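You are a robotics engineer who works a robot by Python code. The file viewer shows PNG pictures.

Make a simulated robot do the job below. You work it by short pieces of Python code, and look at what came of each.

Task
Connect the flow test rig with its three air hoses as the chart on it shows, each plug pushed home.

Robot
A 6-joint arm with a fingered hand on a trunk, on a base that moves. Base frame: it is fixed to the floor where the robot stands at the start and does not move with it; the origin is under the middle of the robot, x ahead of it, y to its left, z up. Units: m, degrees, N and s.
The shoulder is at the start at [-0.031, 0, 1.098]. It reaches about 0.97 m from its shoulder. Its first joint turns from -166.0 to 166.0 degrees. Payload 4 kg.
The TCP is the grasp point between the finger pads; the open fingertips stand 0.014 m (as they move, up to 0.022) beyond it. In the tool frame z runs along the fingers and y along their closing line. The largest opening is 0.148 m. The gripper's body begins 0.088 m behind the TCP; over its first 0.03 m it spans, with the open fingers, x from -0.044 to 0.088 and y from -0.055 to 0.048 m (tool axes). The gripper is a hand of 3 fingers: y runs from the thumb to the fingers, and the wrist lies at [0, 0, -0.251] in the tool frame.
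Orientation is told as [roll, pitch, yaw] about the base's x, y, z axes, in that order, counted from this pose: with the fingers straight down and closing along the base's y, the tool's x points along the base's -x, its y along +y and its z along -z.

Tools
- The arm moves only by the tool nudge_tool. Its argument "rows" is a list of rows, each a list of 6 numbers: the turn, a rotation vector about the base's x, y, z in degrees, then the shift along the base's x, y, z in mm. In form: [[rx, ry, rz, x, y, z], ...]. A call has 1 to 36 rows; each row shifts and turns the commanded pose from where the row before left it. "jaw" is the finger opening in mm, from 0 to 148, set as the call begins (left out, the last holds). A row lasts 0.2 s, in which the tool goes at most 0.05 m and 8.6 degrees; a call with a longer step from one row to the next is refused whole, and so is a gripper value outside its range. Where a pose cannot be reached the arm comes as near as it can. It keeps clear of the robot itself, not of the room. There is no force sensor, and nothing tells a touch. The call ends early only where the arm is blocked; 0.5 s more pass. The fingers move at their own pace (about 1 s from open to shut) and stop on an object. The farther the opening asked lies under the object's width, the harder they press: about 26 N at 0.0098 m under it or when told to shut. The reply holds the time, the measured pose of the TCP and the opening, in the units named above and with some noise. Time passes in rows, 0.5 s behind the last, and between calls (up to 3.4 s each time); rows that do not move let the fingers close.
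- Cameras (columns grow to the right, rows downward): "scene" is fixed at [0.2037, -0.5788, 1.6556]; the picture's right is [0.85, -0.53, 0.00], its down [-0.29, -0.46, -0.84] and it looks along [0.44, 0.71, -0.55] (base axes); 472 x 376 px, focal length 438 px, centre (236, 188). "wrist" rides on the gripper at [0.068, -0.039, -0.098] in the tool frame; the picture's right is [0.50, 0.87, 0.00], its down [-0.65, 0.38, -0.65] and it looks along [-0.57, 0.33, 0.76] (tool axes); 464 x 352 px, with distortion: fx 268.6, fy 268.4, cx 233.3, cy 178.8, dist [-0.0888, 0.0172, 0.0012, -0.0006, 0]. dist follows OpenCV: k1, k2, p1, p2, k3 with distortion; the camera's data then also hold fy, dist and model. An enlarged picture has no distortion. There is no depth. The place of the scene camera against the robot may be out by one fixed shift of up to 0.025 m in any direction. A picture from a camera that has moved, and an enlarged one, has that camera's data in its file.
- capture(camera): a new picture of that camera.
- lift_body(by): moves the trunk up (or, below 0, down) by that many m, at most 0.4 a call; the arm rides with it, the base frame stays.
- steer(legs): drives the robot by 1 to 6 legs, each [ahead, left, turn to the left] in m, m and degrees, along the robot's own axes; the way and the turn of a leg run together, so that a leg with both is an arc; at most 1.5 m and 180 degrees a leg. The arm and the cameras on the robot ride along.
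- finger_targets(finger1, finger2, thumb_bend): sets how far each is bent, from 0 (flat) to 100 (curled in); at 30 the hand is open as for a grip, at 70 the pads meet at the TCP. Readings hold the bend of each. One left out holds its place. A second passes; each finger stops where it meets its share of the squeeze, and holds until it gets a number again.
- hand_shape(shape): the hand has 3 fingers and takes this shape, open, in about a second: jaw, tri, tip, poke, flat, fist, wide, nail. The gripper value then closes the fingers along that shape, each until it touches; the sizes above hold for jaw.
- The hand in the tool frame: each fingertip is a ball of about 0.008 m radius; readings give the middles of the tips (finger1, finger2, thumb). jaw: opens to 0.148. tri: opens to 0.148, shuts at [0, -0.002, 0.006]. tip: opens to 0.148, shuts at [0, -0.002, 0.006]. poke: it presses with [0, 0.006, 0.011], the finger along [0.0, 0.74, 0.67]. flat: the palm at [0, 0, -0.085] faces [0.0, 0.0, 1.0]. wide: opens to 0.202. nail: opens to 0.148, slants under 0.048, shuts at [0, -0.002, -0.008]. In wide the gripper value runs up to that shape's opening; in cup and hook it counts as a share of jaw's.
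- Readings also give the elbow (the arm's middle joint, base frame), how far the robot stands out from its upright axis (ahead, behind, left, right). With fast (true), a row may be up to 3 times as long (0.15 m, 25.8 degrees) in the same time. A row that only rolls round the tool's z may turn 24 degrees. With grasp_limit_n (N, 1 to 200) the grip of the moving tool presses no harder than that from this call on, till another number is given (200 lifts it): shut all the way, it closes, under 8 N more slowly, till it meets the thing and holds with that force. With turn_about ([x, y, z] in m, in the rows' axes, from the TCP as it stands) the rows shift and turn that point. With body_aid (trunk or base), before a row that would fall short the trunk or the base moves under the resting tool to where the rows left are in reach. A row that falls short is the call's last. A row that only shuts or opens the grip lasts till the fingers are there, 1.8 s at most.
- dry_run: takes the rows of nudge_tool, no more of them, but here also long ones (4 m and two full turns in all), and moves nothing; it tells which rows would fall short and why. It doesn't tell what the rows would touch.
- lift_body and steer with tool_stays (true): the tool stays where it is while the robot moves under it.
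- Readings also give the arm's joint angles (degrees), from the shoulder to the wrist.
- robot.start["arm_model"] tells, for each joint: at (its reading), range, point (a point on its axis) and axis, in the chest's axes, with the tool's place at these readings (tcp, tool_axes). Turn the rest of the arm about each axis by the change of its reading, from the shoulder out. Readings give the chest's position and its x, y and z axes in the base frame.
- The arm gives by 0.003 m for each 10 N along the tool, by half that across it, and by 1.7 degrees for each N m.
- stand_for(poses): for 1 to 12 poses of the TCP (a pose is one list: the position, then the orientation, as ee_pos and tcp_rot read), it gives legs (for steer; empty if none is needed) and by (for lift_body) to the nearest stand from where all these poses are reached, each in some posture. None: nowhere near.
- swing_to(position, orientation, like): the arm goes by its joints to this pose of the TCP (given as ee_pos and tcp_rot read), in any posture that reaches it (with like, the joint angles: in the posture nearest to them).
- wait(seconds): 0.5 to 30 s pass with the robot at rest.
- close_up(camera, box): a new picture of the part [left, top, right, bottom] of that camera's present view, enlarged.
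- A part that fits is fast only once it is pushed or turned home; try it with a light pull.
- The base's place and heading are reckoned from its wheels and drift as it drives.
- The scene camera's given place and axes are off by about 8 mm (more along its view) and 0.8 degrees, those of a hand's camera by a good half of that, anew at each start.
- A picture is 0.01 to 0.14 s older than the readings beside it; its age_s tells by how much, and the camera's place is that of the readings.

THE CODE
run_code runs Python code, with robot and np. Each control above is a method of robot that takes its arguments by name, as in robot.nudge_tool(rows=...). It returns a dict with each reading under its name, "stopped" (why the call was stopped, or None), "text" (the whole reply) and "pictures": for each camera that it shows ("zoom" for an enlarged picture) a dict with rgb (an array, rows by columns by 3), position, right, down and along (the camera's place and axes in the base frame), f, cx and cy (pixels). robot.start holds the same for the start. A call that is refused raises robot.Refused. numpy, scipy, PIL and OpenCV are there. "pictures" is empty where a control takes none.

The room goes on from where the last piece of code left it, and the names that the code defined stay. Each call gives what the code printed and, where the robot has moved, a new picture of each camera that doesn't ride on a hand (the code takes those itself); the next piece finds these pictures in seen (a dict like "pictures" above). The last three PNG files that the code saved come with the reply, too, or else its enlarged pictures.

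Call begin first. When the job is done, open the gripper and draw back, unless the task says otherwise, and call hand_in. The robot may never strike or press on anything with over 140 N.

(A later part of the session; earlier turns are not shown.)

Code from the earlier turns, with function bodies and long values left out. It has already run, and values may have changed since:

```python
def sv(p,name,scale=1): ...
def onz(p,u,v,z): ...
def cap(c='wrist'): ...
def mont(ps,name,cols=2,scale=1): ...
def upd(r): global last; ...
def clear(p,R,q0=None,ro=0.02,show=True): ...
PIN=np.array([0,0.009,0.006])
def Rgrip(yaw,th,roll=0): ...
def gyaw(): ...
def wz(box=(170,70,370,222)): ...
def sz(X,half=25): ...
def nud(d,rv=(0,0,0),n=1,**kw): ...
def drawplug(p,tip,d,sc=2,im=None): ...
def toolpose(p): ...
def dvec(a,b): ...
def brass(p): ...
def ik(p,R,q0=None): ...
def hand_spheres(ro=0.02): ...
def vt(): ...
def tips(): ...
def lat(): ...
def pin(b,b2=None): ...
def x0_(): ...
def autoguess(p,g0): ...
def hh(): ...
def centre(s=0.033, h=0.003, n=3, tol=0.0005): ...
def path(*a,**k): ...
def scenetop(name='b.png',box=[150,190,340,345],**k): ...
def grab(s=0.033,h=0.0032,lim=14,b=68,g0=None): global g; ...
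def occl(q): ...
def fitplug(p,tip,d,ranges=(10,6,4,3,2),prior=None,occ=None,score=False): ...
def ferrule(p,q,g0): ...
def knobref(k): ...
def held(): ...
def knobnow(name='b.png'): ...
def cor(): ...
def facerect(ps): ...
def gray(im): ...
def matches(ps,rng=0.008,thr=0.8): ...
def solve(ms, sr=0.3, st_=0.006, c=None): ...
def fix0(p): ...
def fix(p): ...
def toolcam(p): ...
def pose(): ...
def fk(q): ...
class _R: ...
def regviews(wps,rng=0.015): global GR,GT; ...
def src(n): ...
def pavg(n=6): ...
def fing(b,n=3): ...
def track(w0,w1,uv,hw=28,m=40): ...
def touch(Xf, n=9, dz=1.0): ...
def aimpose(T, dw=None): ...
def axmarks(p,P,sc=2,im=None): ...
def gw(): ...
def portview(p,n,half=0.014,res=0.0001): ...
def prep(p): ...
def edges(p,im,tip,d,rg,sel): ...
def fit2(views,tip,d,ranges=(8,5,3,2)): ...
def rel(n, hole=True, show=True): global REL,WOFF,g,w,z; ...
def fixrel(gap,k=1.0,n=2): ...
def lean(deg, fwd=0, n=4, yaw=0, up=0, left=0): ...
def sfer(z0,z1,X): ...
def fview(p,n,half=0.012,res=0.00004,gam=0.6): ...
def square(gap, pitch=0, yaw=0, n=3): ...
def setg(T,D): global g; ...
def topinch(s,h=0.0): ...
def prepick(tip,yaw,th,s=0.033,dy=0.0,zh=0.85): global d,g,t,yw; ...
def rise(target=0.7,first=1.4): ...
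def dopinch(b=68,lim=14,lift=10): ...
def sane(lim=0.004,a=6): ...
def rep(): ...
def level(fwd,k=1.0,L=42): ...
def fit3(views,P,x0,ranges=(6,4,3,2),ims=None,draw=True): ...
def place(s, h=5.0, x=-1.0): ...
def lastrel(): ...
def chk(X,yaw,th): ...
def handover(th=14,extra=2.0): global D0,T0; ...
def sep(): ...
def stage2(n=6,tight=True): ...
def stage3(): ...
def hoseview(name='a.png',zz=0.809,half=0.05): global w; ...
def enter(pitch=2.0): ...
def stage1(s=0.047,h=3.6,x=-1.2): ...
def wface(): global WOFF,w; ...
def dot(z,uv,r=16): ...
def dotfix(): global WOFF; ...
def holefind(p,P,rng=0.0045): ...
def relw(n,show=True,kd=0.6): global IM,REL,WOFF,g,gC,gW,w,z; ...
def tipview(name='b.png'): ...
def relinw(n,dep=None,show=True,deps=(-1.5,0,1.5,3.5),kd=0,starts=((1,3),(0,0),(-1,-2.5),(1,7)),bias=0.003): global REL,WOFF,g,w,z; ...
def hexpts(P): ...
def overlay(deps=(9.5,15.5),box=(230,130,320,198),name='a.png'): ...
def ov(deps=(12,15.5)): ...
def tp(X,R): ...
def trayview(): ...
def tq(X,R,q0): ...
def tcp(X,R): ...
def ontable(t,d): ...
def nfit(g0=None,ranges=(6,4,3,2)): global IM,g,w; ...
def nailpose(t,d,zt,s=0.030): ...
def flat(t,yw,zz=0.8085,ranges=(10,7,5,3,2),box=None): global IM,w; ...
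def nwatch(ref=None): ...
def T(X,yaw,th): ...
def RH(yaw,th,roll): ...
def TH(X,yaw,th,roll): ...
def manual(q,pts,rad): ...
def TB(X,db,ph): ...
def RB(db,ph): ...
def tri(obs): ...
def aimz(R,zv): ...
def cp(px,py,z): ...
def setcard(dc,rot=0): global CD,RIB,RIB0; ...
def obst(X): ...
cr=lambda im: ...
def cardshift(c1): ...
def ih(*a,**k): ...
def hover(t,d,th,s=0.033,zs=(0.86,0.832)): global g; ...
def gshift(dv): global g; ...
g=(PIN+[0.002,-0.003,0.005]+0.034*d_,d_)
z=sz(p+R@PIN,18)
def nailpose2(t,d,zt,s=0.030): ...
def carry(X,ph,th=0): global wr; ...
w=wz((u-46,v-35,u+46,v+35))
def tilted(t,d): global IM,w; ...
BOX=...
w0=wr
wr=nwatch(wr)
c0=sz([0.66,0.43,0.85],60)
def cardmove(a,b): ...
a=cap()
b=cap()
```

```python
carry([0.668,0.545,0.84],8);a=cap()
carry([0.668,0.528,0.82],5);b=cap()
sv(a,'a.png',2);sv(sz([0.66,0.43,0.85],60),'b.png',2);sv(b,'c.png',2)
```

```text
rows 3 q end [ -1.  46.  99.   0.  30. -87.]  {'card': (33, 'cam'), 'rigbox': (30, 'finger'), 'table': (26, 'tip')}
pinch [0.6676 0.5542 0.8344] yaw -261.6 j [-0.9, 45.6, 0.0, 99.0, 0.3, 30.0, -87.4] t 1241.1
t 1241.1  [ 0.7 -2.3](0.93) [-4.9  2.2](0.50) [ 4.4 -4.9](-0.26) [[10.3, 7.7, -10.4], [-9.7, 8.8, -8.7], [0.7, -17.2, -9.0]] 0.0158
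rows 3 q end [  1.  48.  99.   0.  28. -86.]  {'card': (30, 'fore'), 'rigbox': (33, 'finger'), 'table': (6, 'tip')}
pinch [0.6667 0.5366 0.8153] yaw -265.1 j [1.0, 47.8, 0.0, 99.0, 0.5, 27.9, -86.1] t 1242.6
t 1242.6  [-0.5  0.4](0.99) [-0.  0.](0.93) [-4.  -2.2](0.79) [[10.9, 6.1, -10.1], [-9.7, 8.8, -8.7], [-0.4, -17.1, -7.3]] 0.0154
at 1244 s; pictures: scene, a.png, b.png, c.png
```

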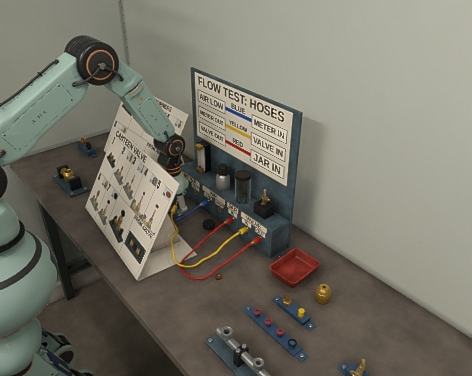

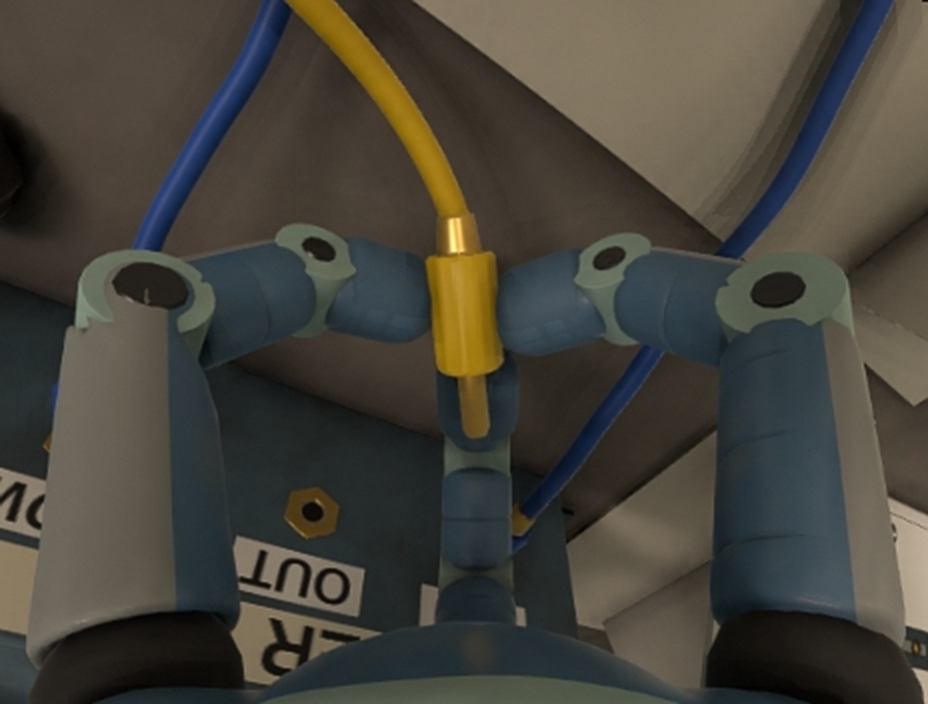

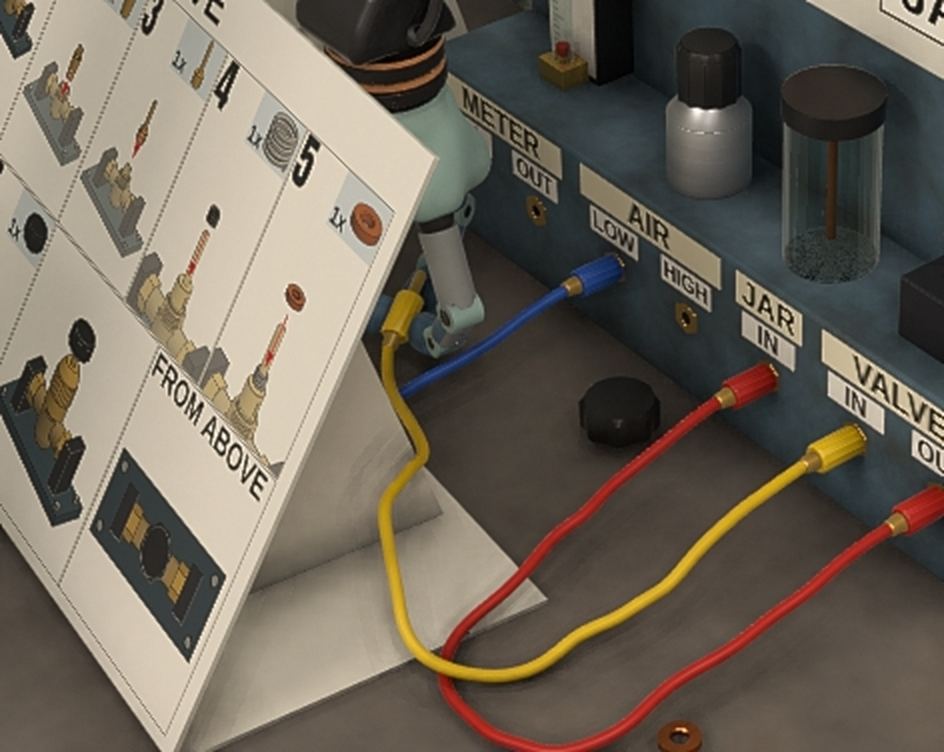

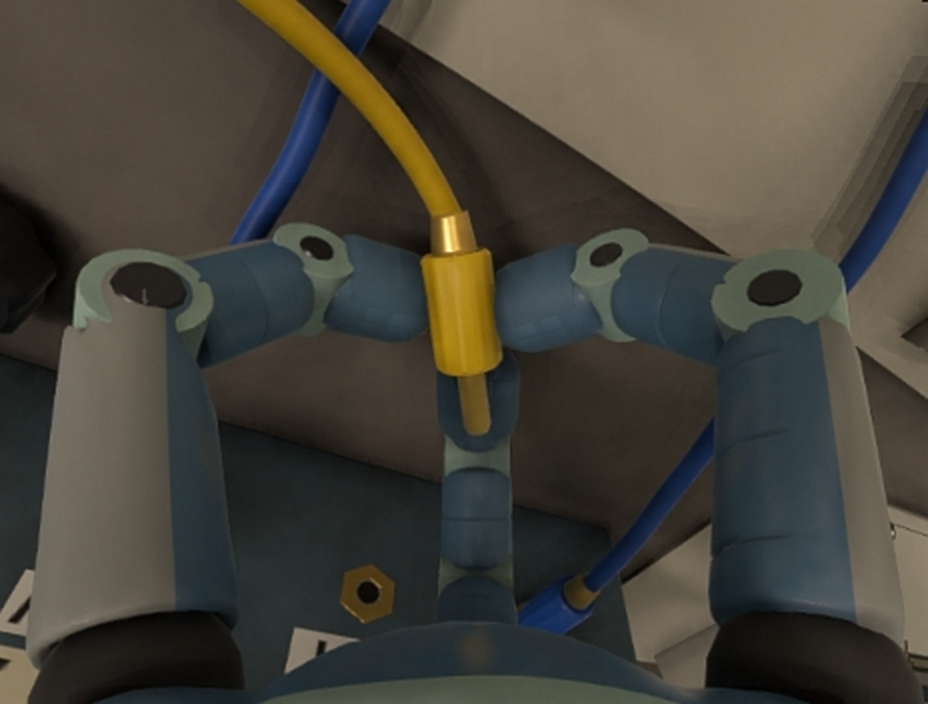

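```python
carry([0.678,0.535,0.812],18)
carry([0.68,0.537,0.8035],25)
nud([0,0,0],jaw=24,n=4);a=nwatch();nud([0,0,0],jaw=46,n=4);b=nwatch()
mont([a,b],'a.png',scale=1.5);sv(sz([0.66,0.43,0.85],60),'b.png',2);sv(cap(),'c.png',2)
```

```text
rows 4 q end [  0.  50.  96.   0.  29. -98.]  {'card': (30, 'fore'), 'rigbox': (30, 'finger'), 'table': (-1, 'tip')}
pinch [0.6745 0.5436 0.8052] yaw -252.0 j [0.3, 49.9, 0.0, 96.2, -0.1, 28.5, -98.0] t 1246.4
t 1246.4  [ 1.6 -0.1](0.87) [-3.8  2.6](0.79) [-3.7 -0.8](-0.04) [[6.2, 2.8, -6.9], [-6.6, 3.5, -7.5], [-0.1, -6.9, -8.5]] 0.0
rows 2 q end [   0.   51.   95.    0.   29. -105.]  {'card': (27, 'fore'), 'rigbox': (31, 'finger'), 'table': (-10, 'tip')}
pinch [0.6749 0.5453 0.797 ] yaw -244.9 j [0.3, 51.3, 0.0, 94.7, 0.8, 29.1, -105.7] t 1247.2
t 1247.2  [-2.2 -0.9](0.94) [-0.8  2.5](0.73) [ 0.8 -1.7](0.84) [[5.5, 2.0, -6.2], [-6.6, 3.5, -7.5], [-0.1, -6.9, -8.5]] 0.0
t 1248.7  [[17.3, 9.5, -8.3], [-18.3, 10.1, -8.0], [0.4, -19.8, -8.4]] 0.0233
t 1249.9  [[27.3, 15.2, -8.0], [-27.2, 15.1, -8.3], [-0.3, -31.2, -7.9]] 0.047
at 1250 s; pictures: scene, a.png, b.png, c.png
```

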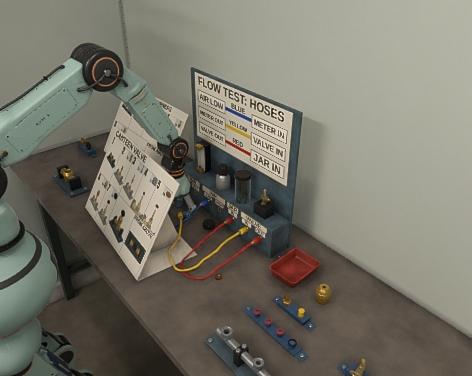

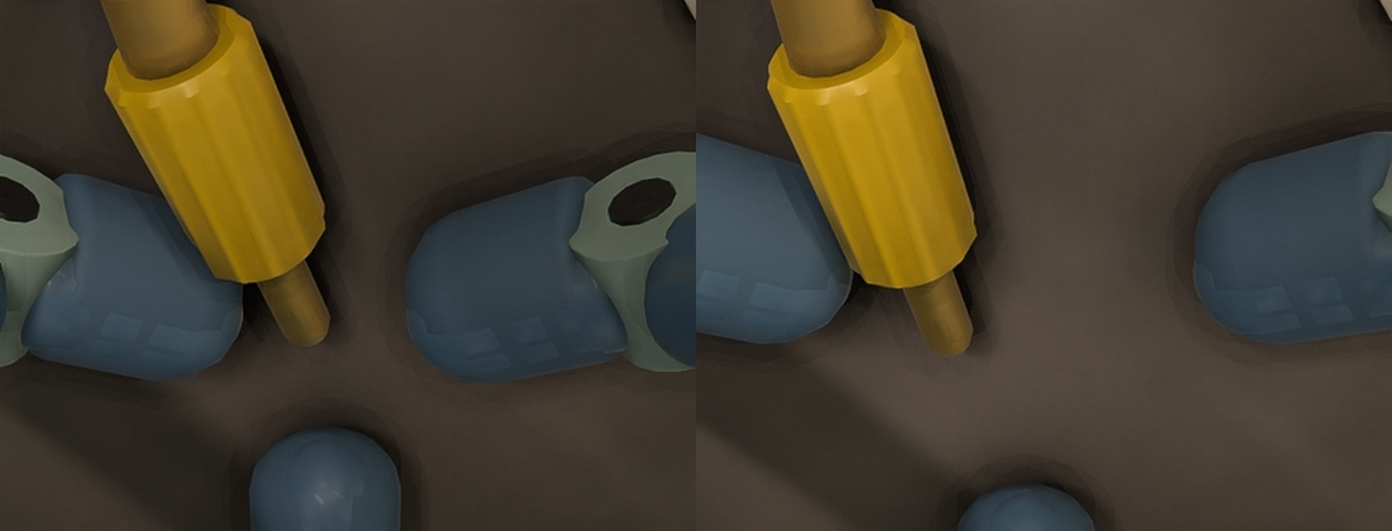

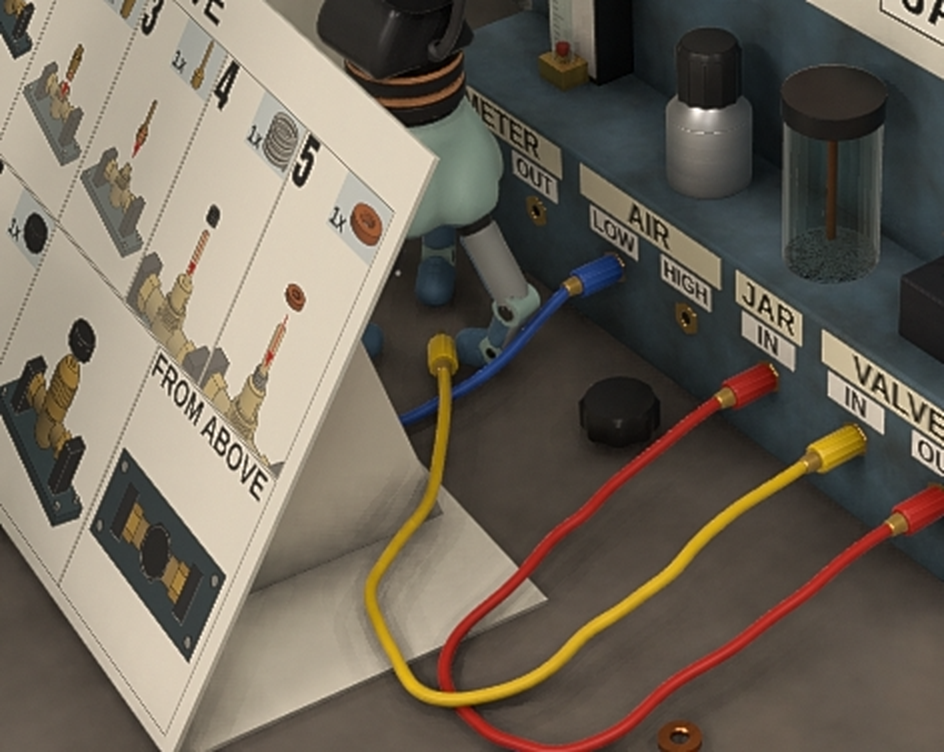

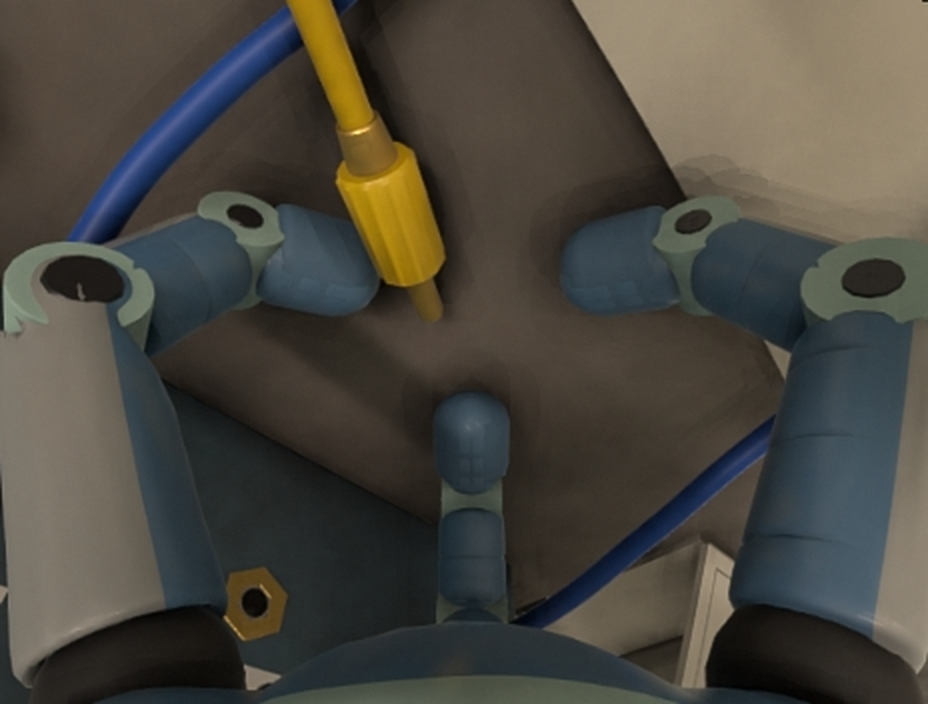

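```python
nud([0,0,30],n=5)
path([T([0.685,0.52,0.90],115,0),T([0.69,0.50,0.985],80,0)],step=0.015)
for X,h in [((0.69,0.50,0.985),70)]: print(clear(np.array(X),Rgrip(h,0),ro=0.08)[1])
sv(sz([0.66,0.43,0.85],60),'b.png',2);sv(cap(),'c.png',2)
```

```text
rows 11 q end [  4.  32.  95.   1.  48. -75.]  {'card': (-6, 'cam'), 'rigbox': (30, 'finger'), 'shelf': (31, 'finger'), 'table': (33, 'tip')}
NOT RUN
Traceback (most recent call last):
  File "code355", line 2, in <module>
    path([T([0.685,0.52,0.90],115,0),T([0.69,0.50,0.985],80,0)],step=0.015)
    ~~~~^^^^^^^^^^^^^^^^^^^^^^^^^^^^^^^^^^^^^^^^^^^^^^^^^^^^^^^^^^^^^^^^^^^
  File "code64", line 4, in path
    if r is None: raise RuntimeError('path refused by my check')
                  ^^^^^^^^^^^^^^^^^^^^^^^^^^^^^^^^^^^^^^^^^^^^^^
RuntimeError: path refused by my check
at 1251 s; pictures: scene
```

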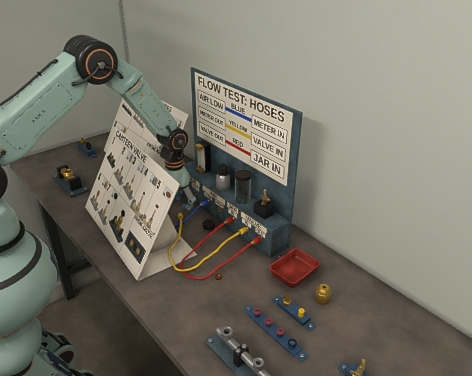

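```python
path([T([0.69,0.52,0.90],120,0),T([0.70,0.51,1.0],125,0),T([0.70,0.50,1.11],125,0)],step=0.02)
print(clear(np.array([0.70,0.50,1.11]),Rgrip(125,0),ro=0.085)[1])
sv(sz([0.66,0.43,0.85],60),'b.png',2);sv(cap(),'c.png',2)
```

```text
rows 16 q end [   5.   24.   86.    1.   65. -120.]  {'card': (34, 'cam'), 'rigbox': (29, 'finger'), 'table': (36, 'tip')}
pinch [0.6976 0.5082 1.1042] yaw -235.2 j [4.6, 24.5, 0.0, 85.0, 0.6, 65.1, -119.4] t 1258.1
q [   5.   24.   86.    1.   65. -120.] ok {'card': (38, 'tip')}
{'card': (np.float64(0.03811676403402143), 'tip'), 'rib': (np.float64(0.12626446320287601), 'tip'), 'card2': (np.float64(0.14281125097055572), 'finger'), 'rigbox': (np.float64(0.19074948722348573), 'tip'), 'shelf': (np.float64(0.08309415977249696), 'tip'), 'panel': (np.float64(0.07580287564377726), 'finger'), 'table': (np.float64(0.2965000000000001), 'tip')}
at 1258 s; pictures: scene, b.png, c.png
```

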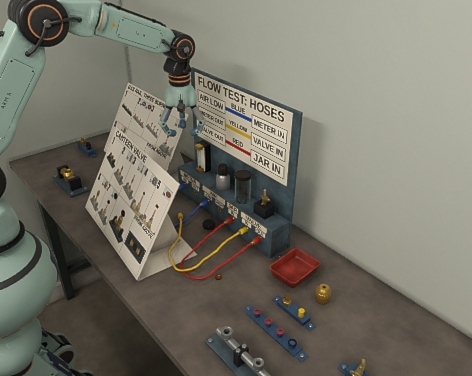

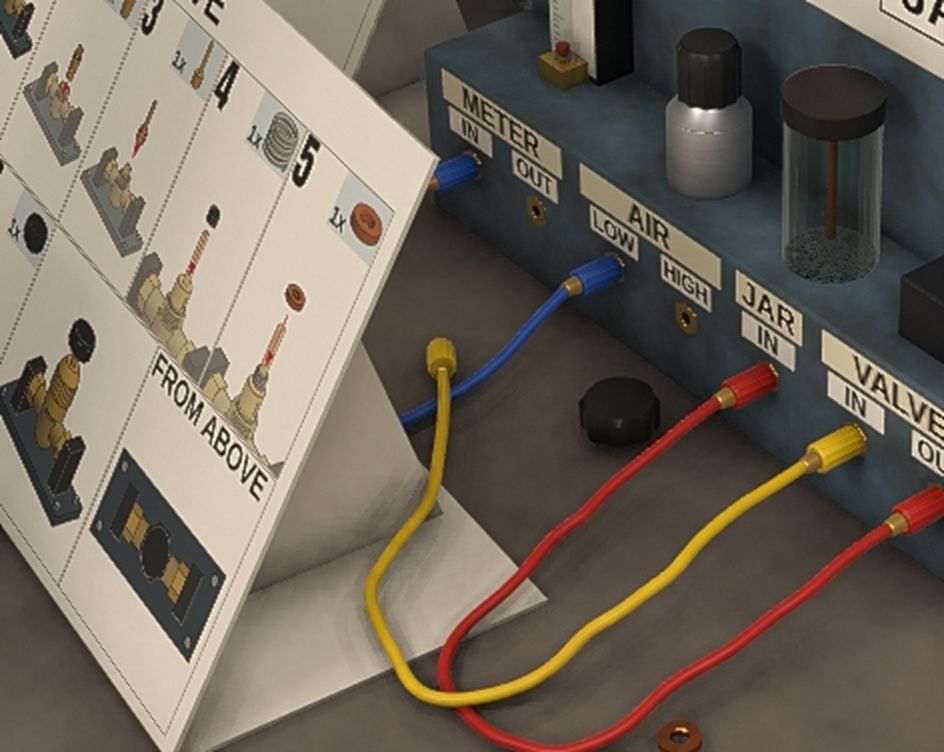

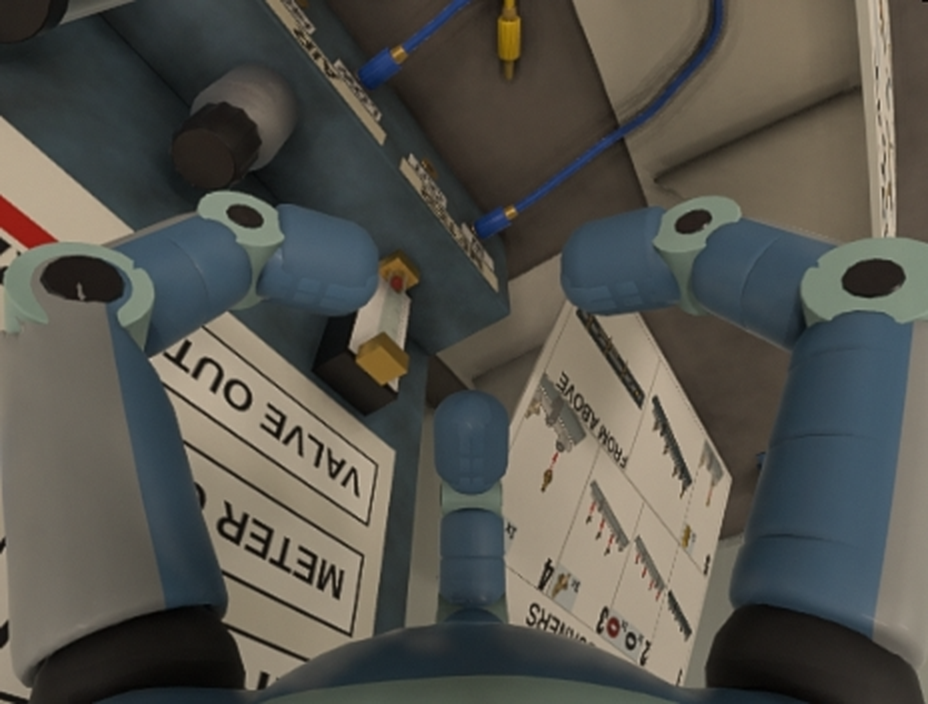

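```python
upd(robot.hand_shape(shape='tip'));nud([0,0,0],jaw=70,n=3,grasp_limit_n=14);upd(robot.finger_targets(thumb_bend=100));fing(63)
path([T([0.695,0.51,1.0],125,0),T([0.69,0.51,0.89],120,0),([0.68,0.505,0.865],Rgrip(70,0))],step=0.02)
sv(cap(),'c.png',2);sv(sz([0.66,0.43,0.85],60),'b.png',2)
```

```text
pin 63 63 [63.0, 62.0, 100.0] L r21.4 l-0.1 z6.5 | R r21.8 l0.2 z6.0 | sep 37.3 1264.0
rows 21 q end [  4.  42.  99.   1.  33. -65.]  {'card': (14, 'cam'), 'rib': (39, 'cam'), 'rigbox': (24, 'finger')}
pinch [0.6789 0.5044 0.8665] yaw 69.8 j [4.4, 42.1, 0.0, 99.4, 0.3, 33.6, -64.2] t 1268.7
at 1269 s; pictures: scene, c.png, b.png
```

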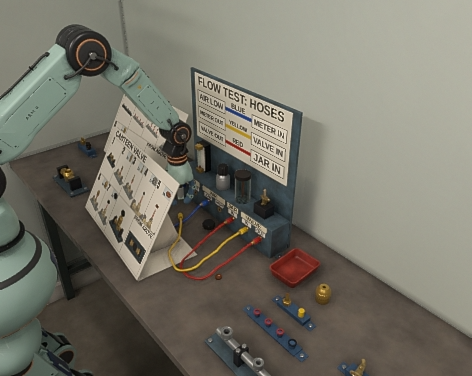

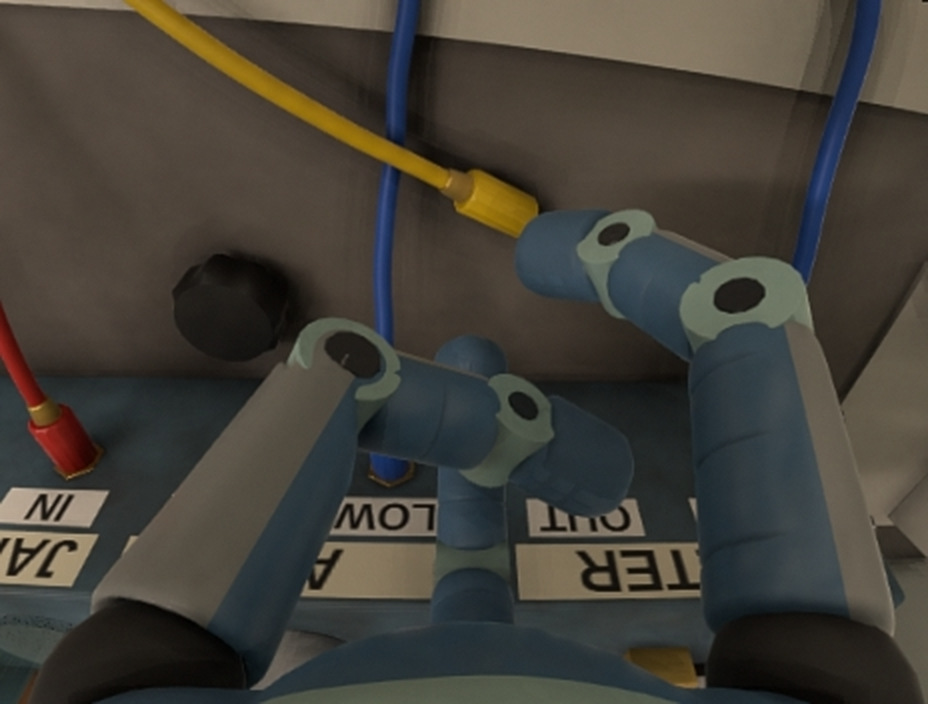

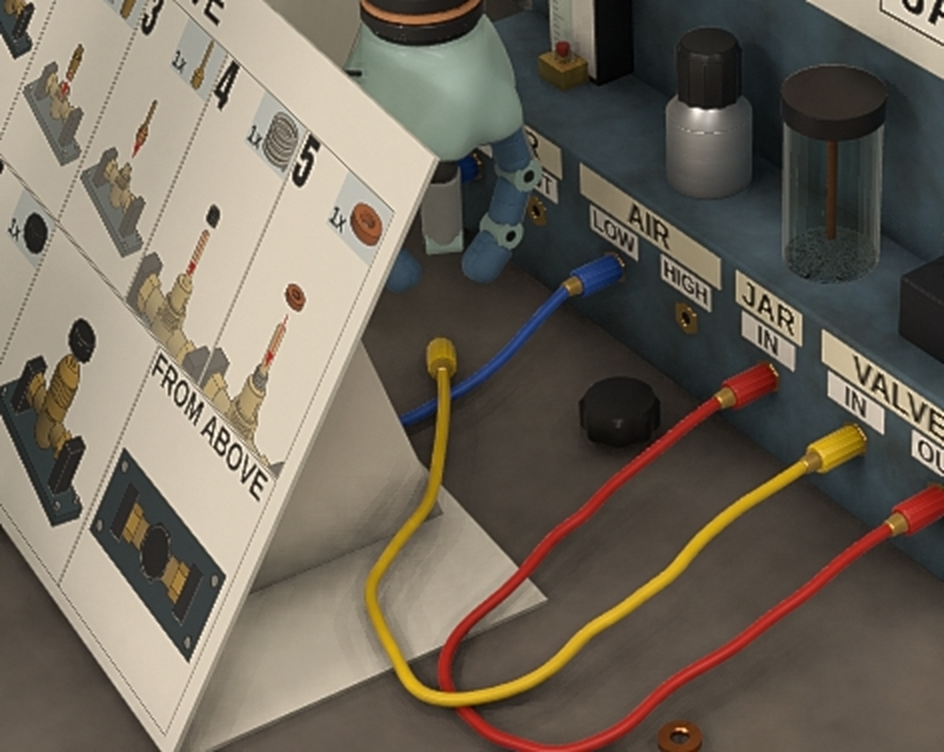

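```python
f_=fix(cap());fe=onz(f_,447/2,181/2,0.812);fr=onz(f_,528/2,218/2,0.808);d=(fr-fe)/np.linalg.norm(fr-fe);t=fr+0.016*d;print(fe,fr,t,np.degrees(np.arctan2(d[1],d[0])))
hover(t,d,0,zs=(0.835,))
def both(t,d,box=None):
    global w,z,g
    w=wz(box or BOX);z=sz(t-0.025*d,14);occ=occl(toolcam(w))
    def selw(X,N,tag,uv):
        ii=np.clip(np.round(uv).astype(int),0,[463,351]);return (occ[ii[:,1],ii[:,0]]==0)|np.isin(tag,['fer','fer0','fer1'])
    t,d,IM_,e=max((fitplug(w,t+k*d+[0,0,0],dvec_,ranges=(10,7,5,3,2),prior=lambda t,d:np.array([(min((t-0.002*d)[2]-0.803,(t-0.016*d)[2]-0.8073))/0.0002])) for k in (0,-0.003,0.003) for dvec_ in (d,)),key=lambda r:r[3])
    p,R=toolpose(w);g=(R.T@(t-p),R.T@d)
    print('tip',t,'yaw %.1f tilt %.1f score %.0f'%(np.degrees(np.arctan2(d[1],d[0])),np.degrees(np.arcsin(d[2])),e),hh(),(g[0]*1e3).round(1))
    sv({'rgb':IM_},'a.png');sv({'rgb':drawplug(z,t,d)},'b.png');return t,d
t,d=both(t,d,box=(170,70,340,199))
```

```text
[0.6687 0.4855 0.812 ] [0.6784 0.5143 0.808 ] [0.6834 0.5293 0.8059] 71.38524306508134
rows 3 q end [  5.  45. 100.   1.  29. -67.]  {'card': (16, 'cam'), 'rigbox': (29, 'finger'), 'table': (27, 'tip')}
pinch [0.6719 0.4977 0.8334] yaw 71.8 j [5.3, 45.3, 0.0, 100.3, 1.4, 29.5, -68.0] t 1269.7
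tip [0.6854 0.5297 0.8035] yaw 68.1 tilt -13.6 score 39 h 22.3 s 39.0 [-2.1 43.8 37.2]
at 1270 s; pictures: scene, a.png, b.png
```

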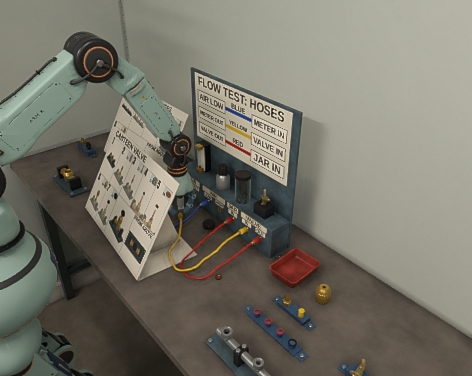

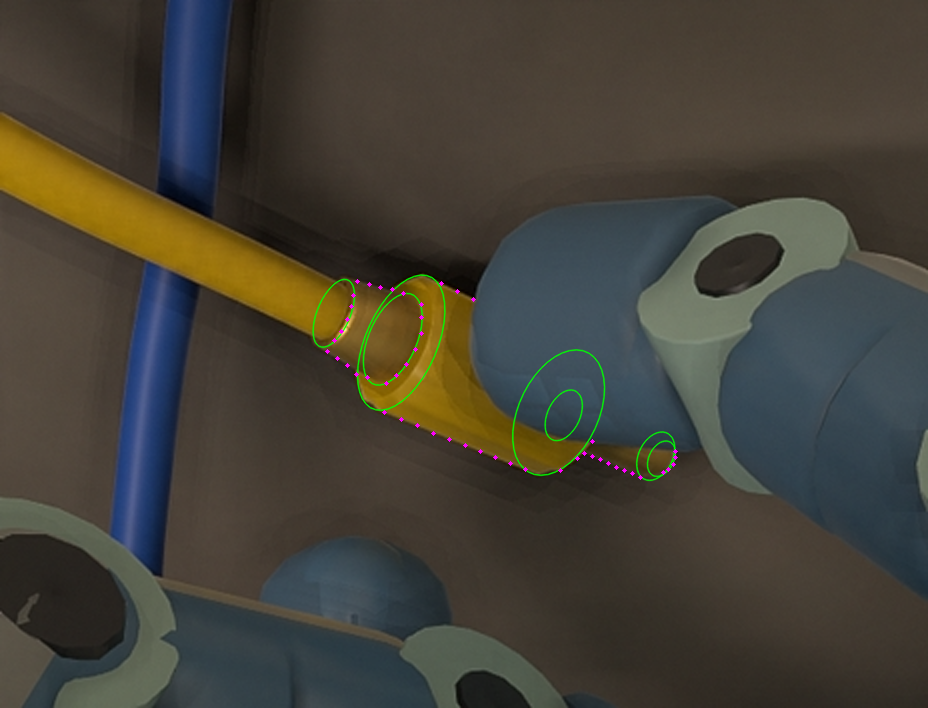

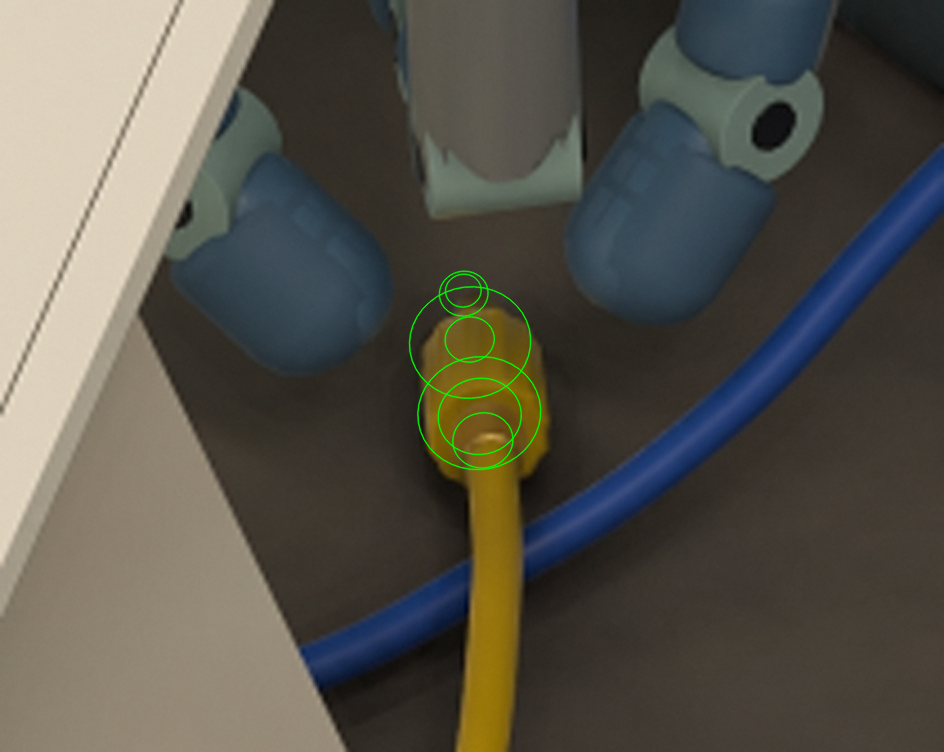

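```python
hover(t,d,-3,s=0.032,zs=(0.825,0.817))
t,d=both(t,d)
p,R=toolpose(w);e=R.T@(t-0.032*d-p)-PIN;print((e*1e3).round(1))
```

```text
rows 2 q end [  4.  48.  98.  -4.  30. -58.]  {'card': (28, 'cam'), 'rigbox': (31, 'finger'), 'table': (9, 'tip')}
pinch [0.6751 0.5001 0.8182] yaw 67.9 j [3.7, 47.8, 0.0, 98.2, -3.9, 29.9, -57.8] t 1270.5
tip [0.6839 0.5296 0.8032] yaw 67.6 tilt -14.8 score 43 h 6.8 s 30.7 [ 1.9 39.9 18.8]
[ 2.1 -0.4  6.1]
at 1270 s; pictures: scene, a.png, b.png
```

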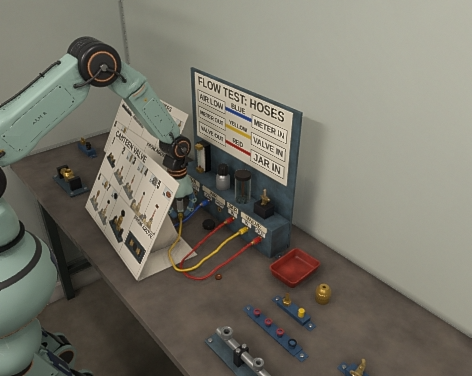

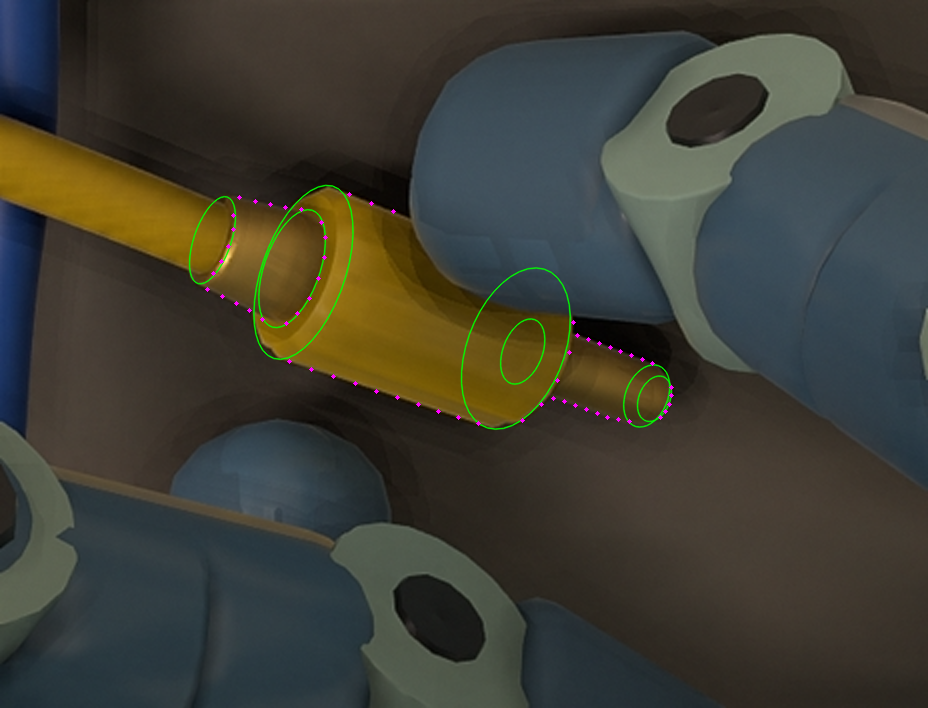

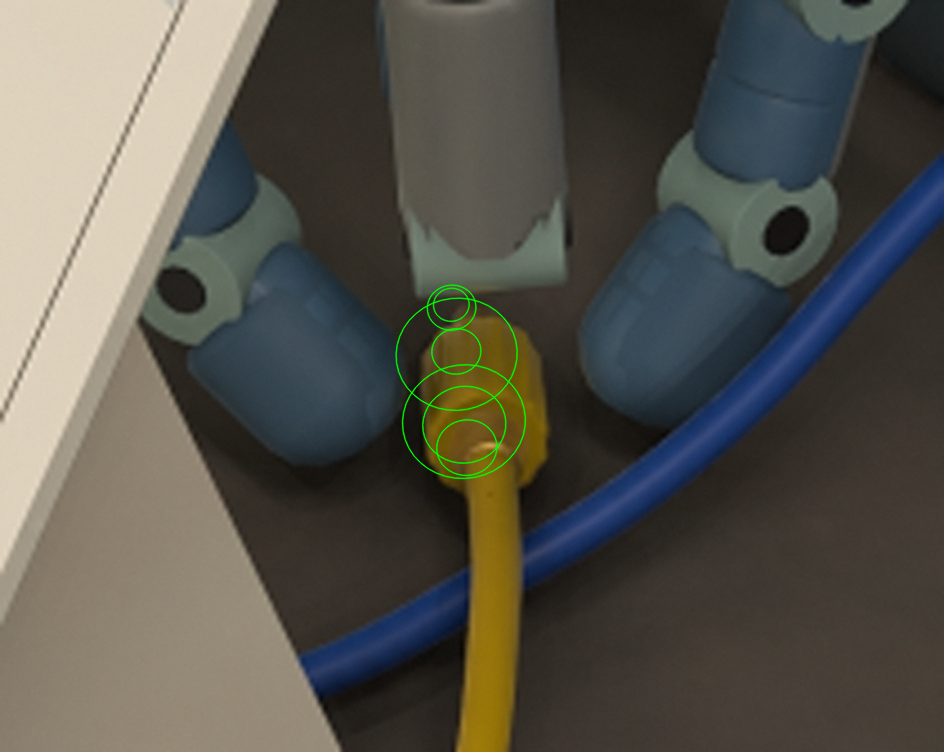

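```python
gshift([0,0,-4.0])
Xf=t-0.044*d
touch(Xf,n=7,dz=1.2)
a=sz(t-0.025*d,14);sv(a,'b.png',2);sv(wz(BOX),'a.png',2);print(lat())
```

```text
step 0 moved -0.11 side -0.82 sc 0.99 [0.6751 0.5005 0.8126]
L r20.9 l-1.1 z5.6 | R r20.8 l0.8 z5.5 | sep 35.2
at 1272 s; pictures: scene, b.png, a.png
```

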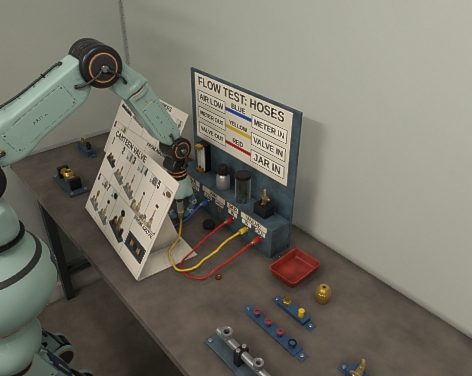

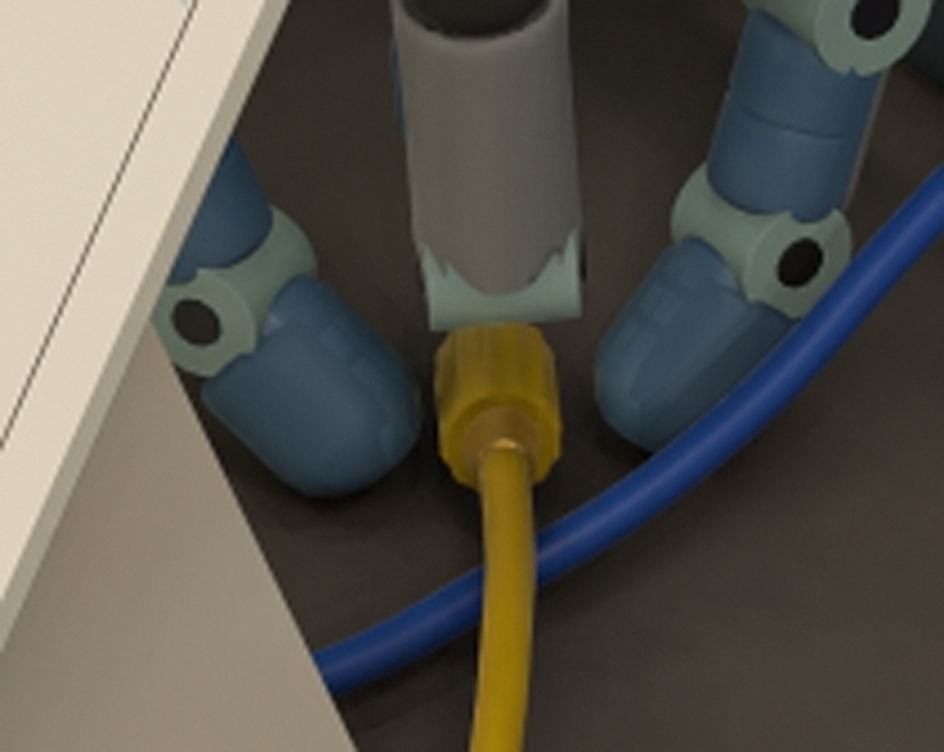

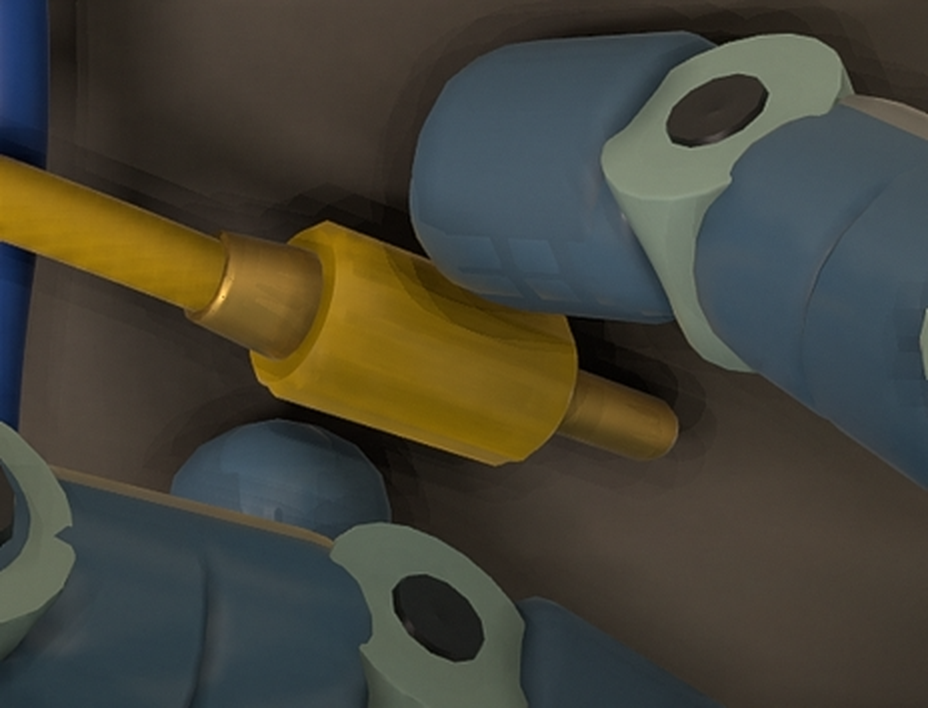

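```python
ih(auto=False,cen=0.0008);print(hh())
p,R=pose();gshift(R@np.array([0.5,0.8,0]))
nud([0,0,0],grasp_limit_n=14);pin(65.5);pin(68);a=sz(t-0.025*d,14)
sv({'rgb':ih()},'a.png');print(hh());sv(a,'b.png',2)
```

```text
tip [ 1.8 39.6 13.5] yaw -0.4 th 12.0 from tip 31.5 axis-pin [ 2.  -0.2  0.9] score 41
h 1.8 s 29.4
pin 65.5 65.5 [65.0, 65.0, 99.0] L r16.4 l0.2 z6.0 | R r17.6 l0.5 z5.0 | sep 29.3 1273.6
pin 68 68 [67.0, 66.0, 100.0] L r13.6 l1.3 z6.3 | R r15.2 l-0.0 z8.1 | sep 25.7 1274.7
tip [ 3.6 34.5 11.8] yaw -4.5 th 20.4 from tip 25.6 axis-pin [ 5.5  1.6 -3.1] score 12
h -4.9 s 27.3
at 1275 s; pictures: scene, a.png, b.png
```

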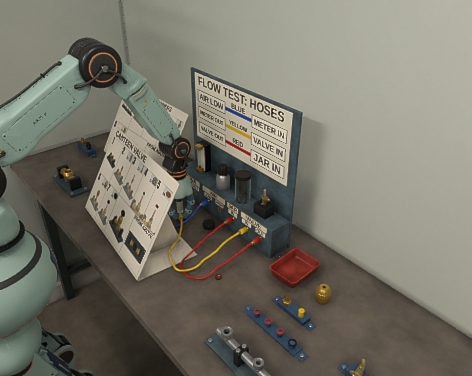

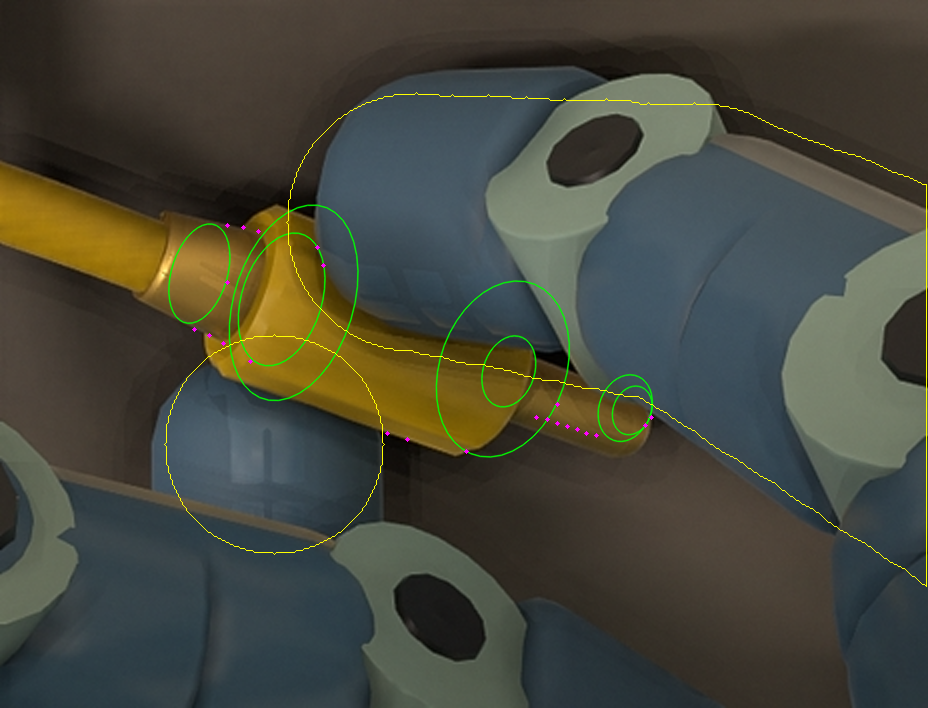

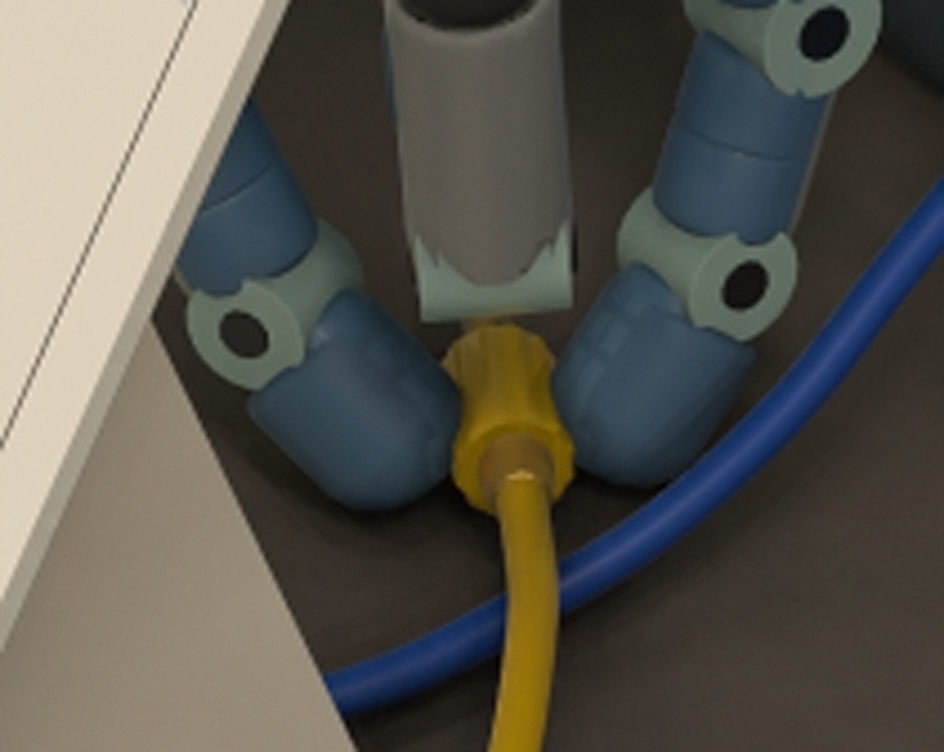

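```python
ih(g0=(np.array([0.001,0.035,0.0135]),dvec(0,np.radians(10))));print(hh())
nud([0,0,12],n=3);im=ih();print(hh(),lat());sv({'rgb':im},'a.png');sv(sz(t-0.025*d,18),'b.png',2)
```

```text
tip [ 1.6 36.5 12.3] yaw 2.0 th 7.0 from tip 28.1 axis-pin [ 0.6 -0.4  2.8] score 27
h 1.4 s 30.3
tip [ 1.9 37.3 12. ] yaw 2.5 th 5.7 from tip 28.8 axis-pin [ 0.6 -0.3  3.1] score 26
h 1.7 s 31.1 L r13.6 l1.3 z6.3 | R r15.2 l-0.0 z8.1 | sep 25.7
at 1276 s; pictures: scene, a.png, b.png
```

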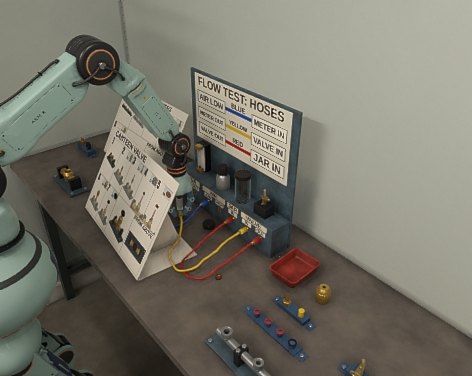

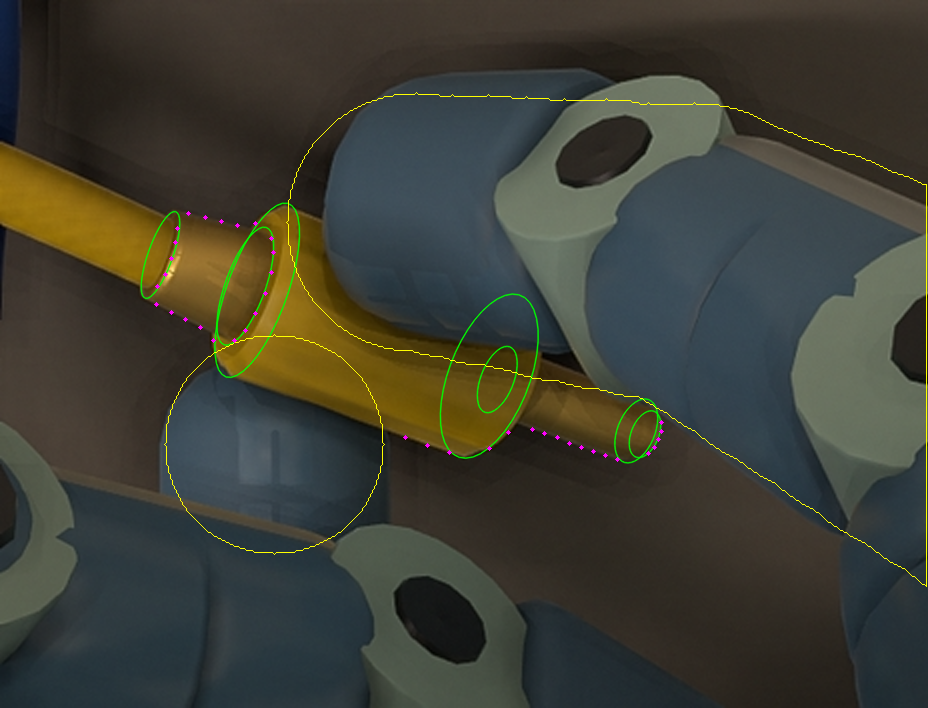

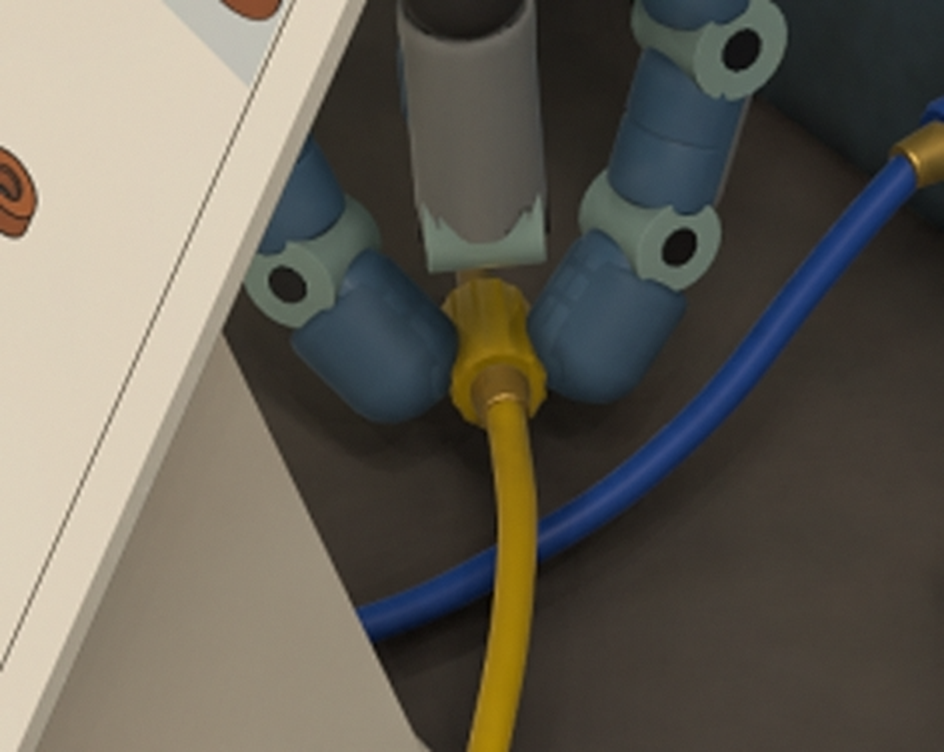

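```python
def step(X,h,th):
    path([(X,Rgrip(h,th))],step=0.006,astep=3);im=ih();print('   ',hh(),lat());return im
ims=[]
for X,h,th in [((0.69,0.53,0.832),60,2),((0.699,0.54,0.842),42,5)]:
    ims.append(step(X,h,th))
    if not 23<sep()<28: break
mont(ims,'a.png',scale=0.75);sv(sz([0.69,0.5,0.84],35),'b.png',2)
```

```text
rows 6 q end [  3.  47.  97.   4.  30. -56.]  {'card': (31, 'cam'), 'rigbox': (14, 'finger'), 'shelf': (32, 'finger'), 'table': (19, 'tip')}
pinch [0.6891 0.5296 0.8318] yaw 59.9 j [2.7, 46.7, 0.0, 97.1, 4.1, 29.9, -55.8] t 1277.2
tip [ 2.7 37.5 12.2] yaw 4.6 th 4.5 from tip 29.0 axis-pin [ 0.4 -0.3  3.9] score 26
    h 2.7 s 31.4 L r13.6 l1.3 z6.3 | R r15.3 l-0.3 z7.7 | sep 25.9
rows 7 q end [  2.  45.  98.   7.  27. -40.]  {'card': (37, 'cam'), 'rigbox': (13, 'finger'), 'shelf': (31, 'finger'), 'table': (27, 'tip')}
pinch [0.7007 0.5398 0.843 ] yaw 41.9 j [2.1, 45.2, 0.0, 98.4, 7.0, 26.9, -40.0] t 1282.5
tip [ 7.  36.7 12.4] yaw 11.2 th 3.4 from tip 28.9 axis-pin [ 1.4 -0.6  4.7] score 18
    h 3.2 s 30.2 L r12.5 l0.4 z6.7 | R r14.9 l2.2 z8.1 | sep 23.1
at 1283 s; pictures: scene, a.png, b.png
```

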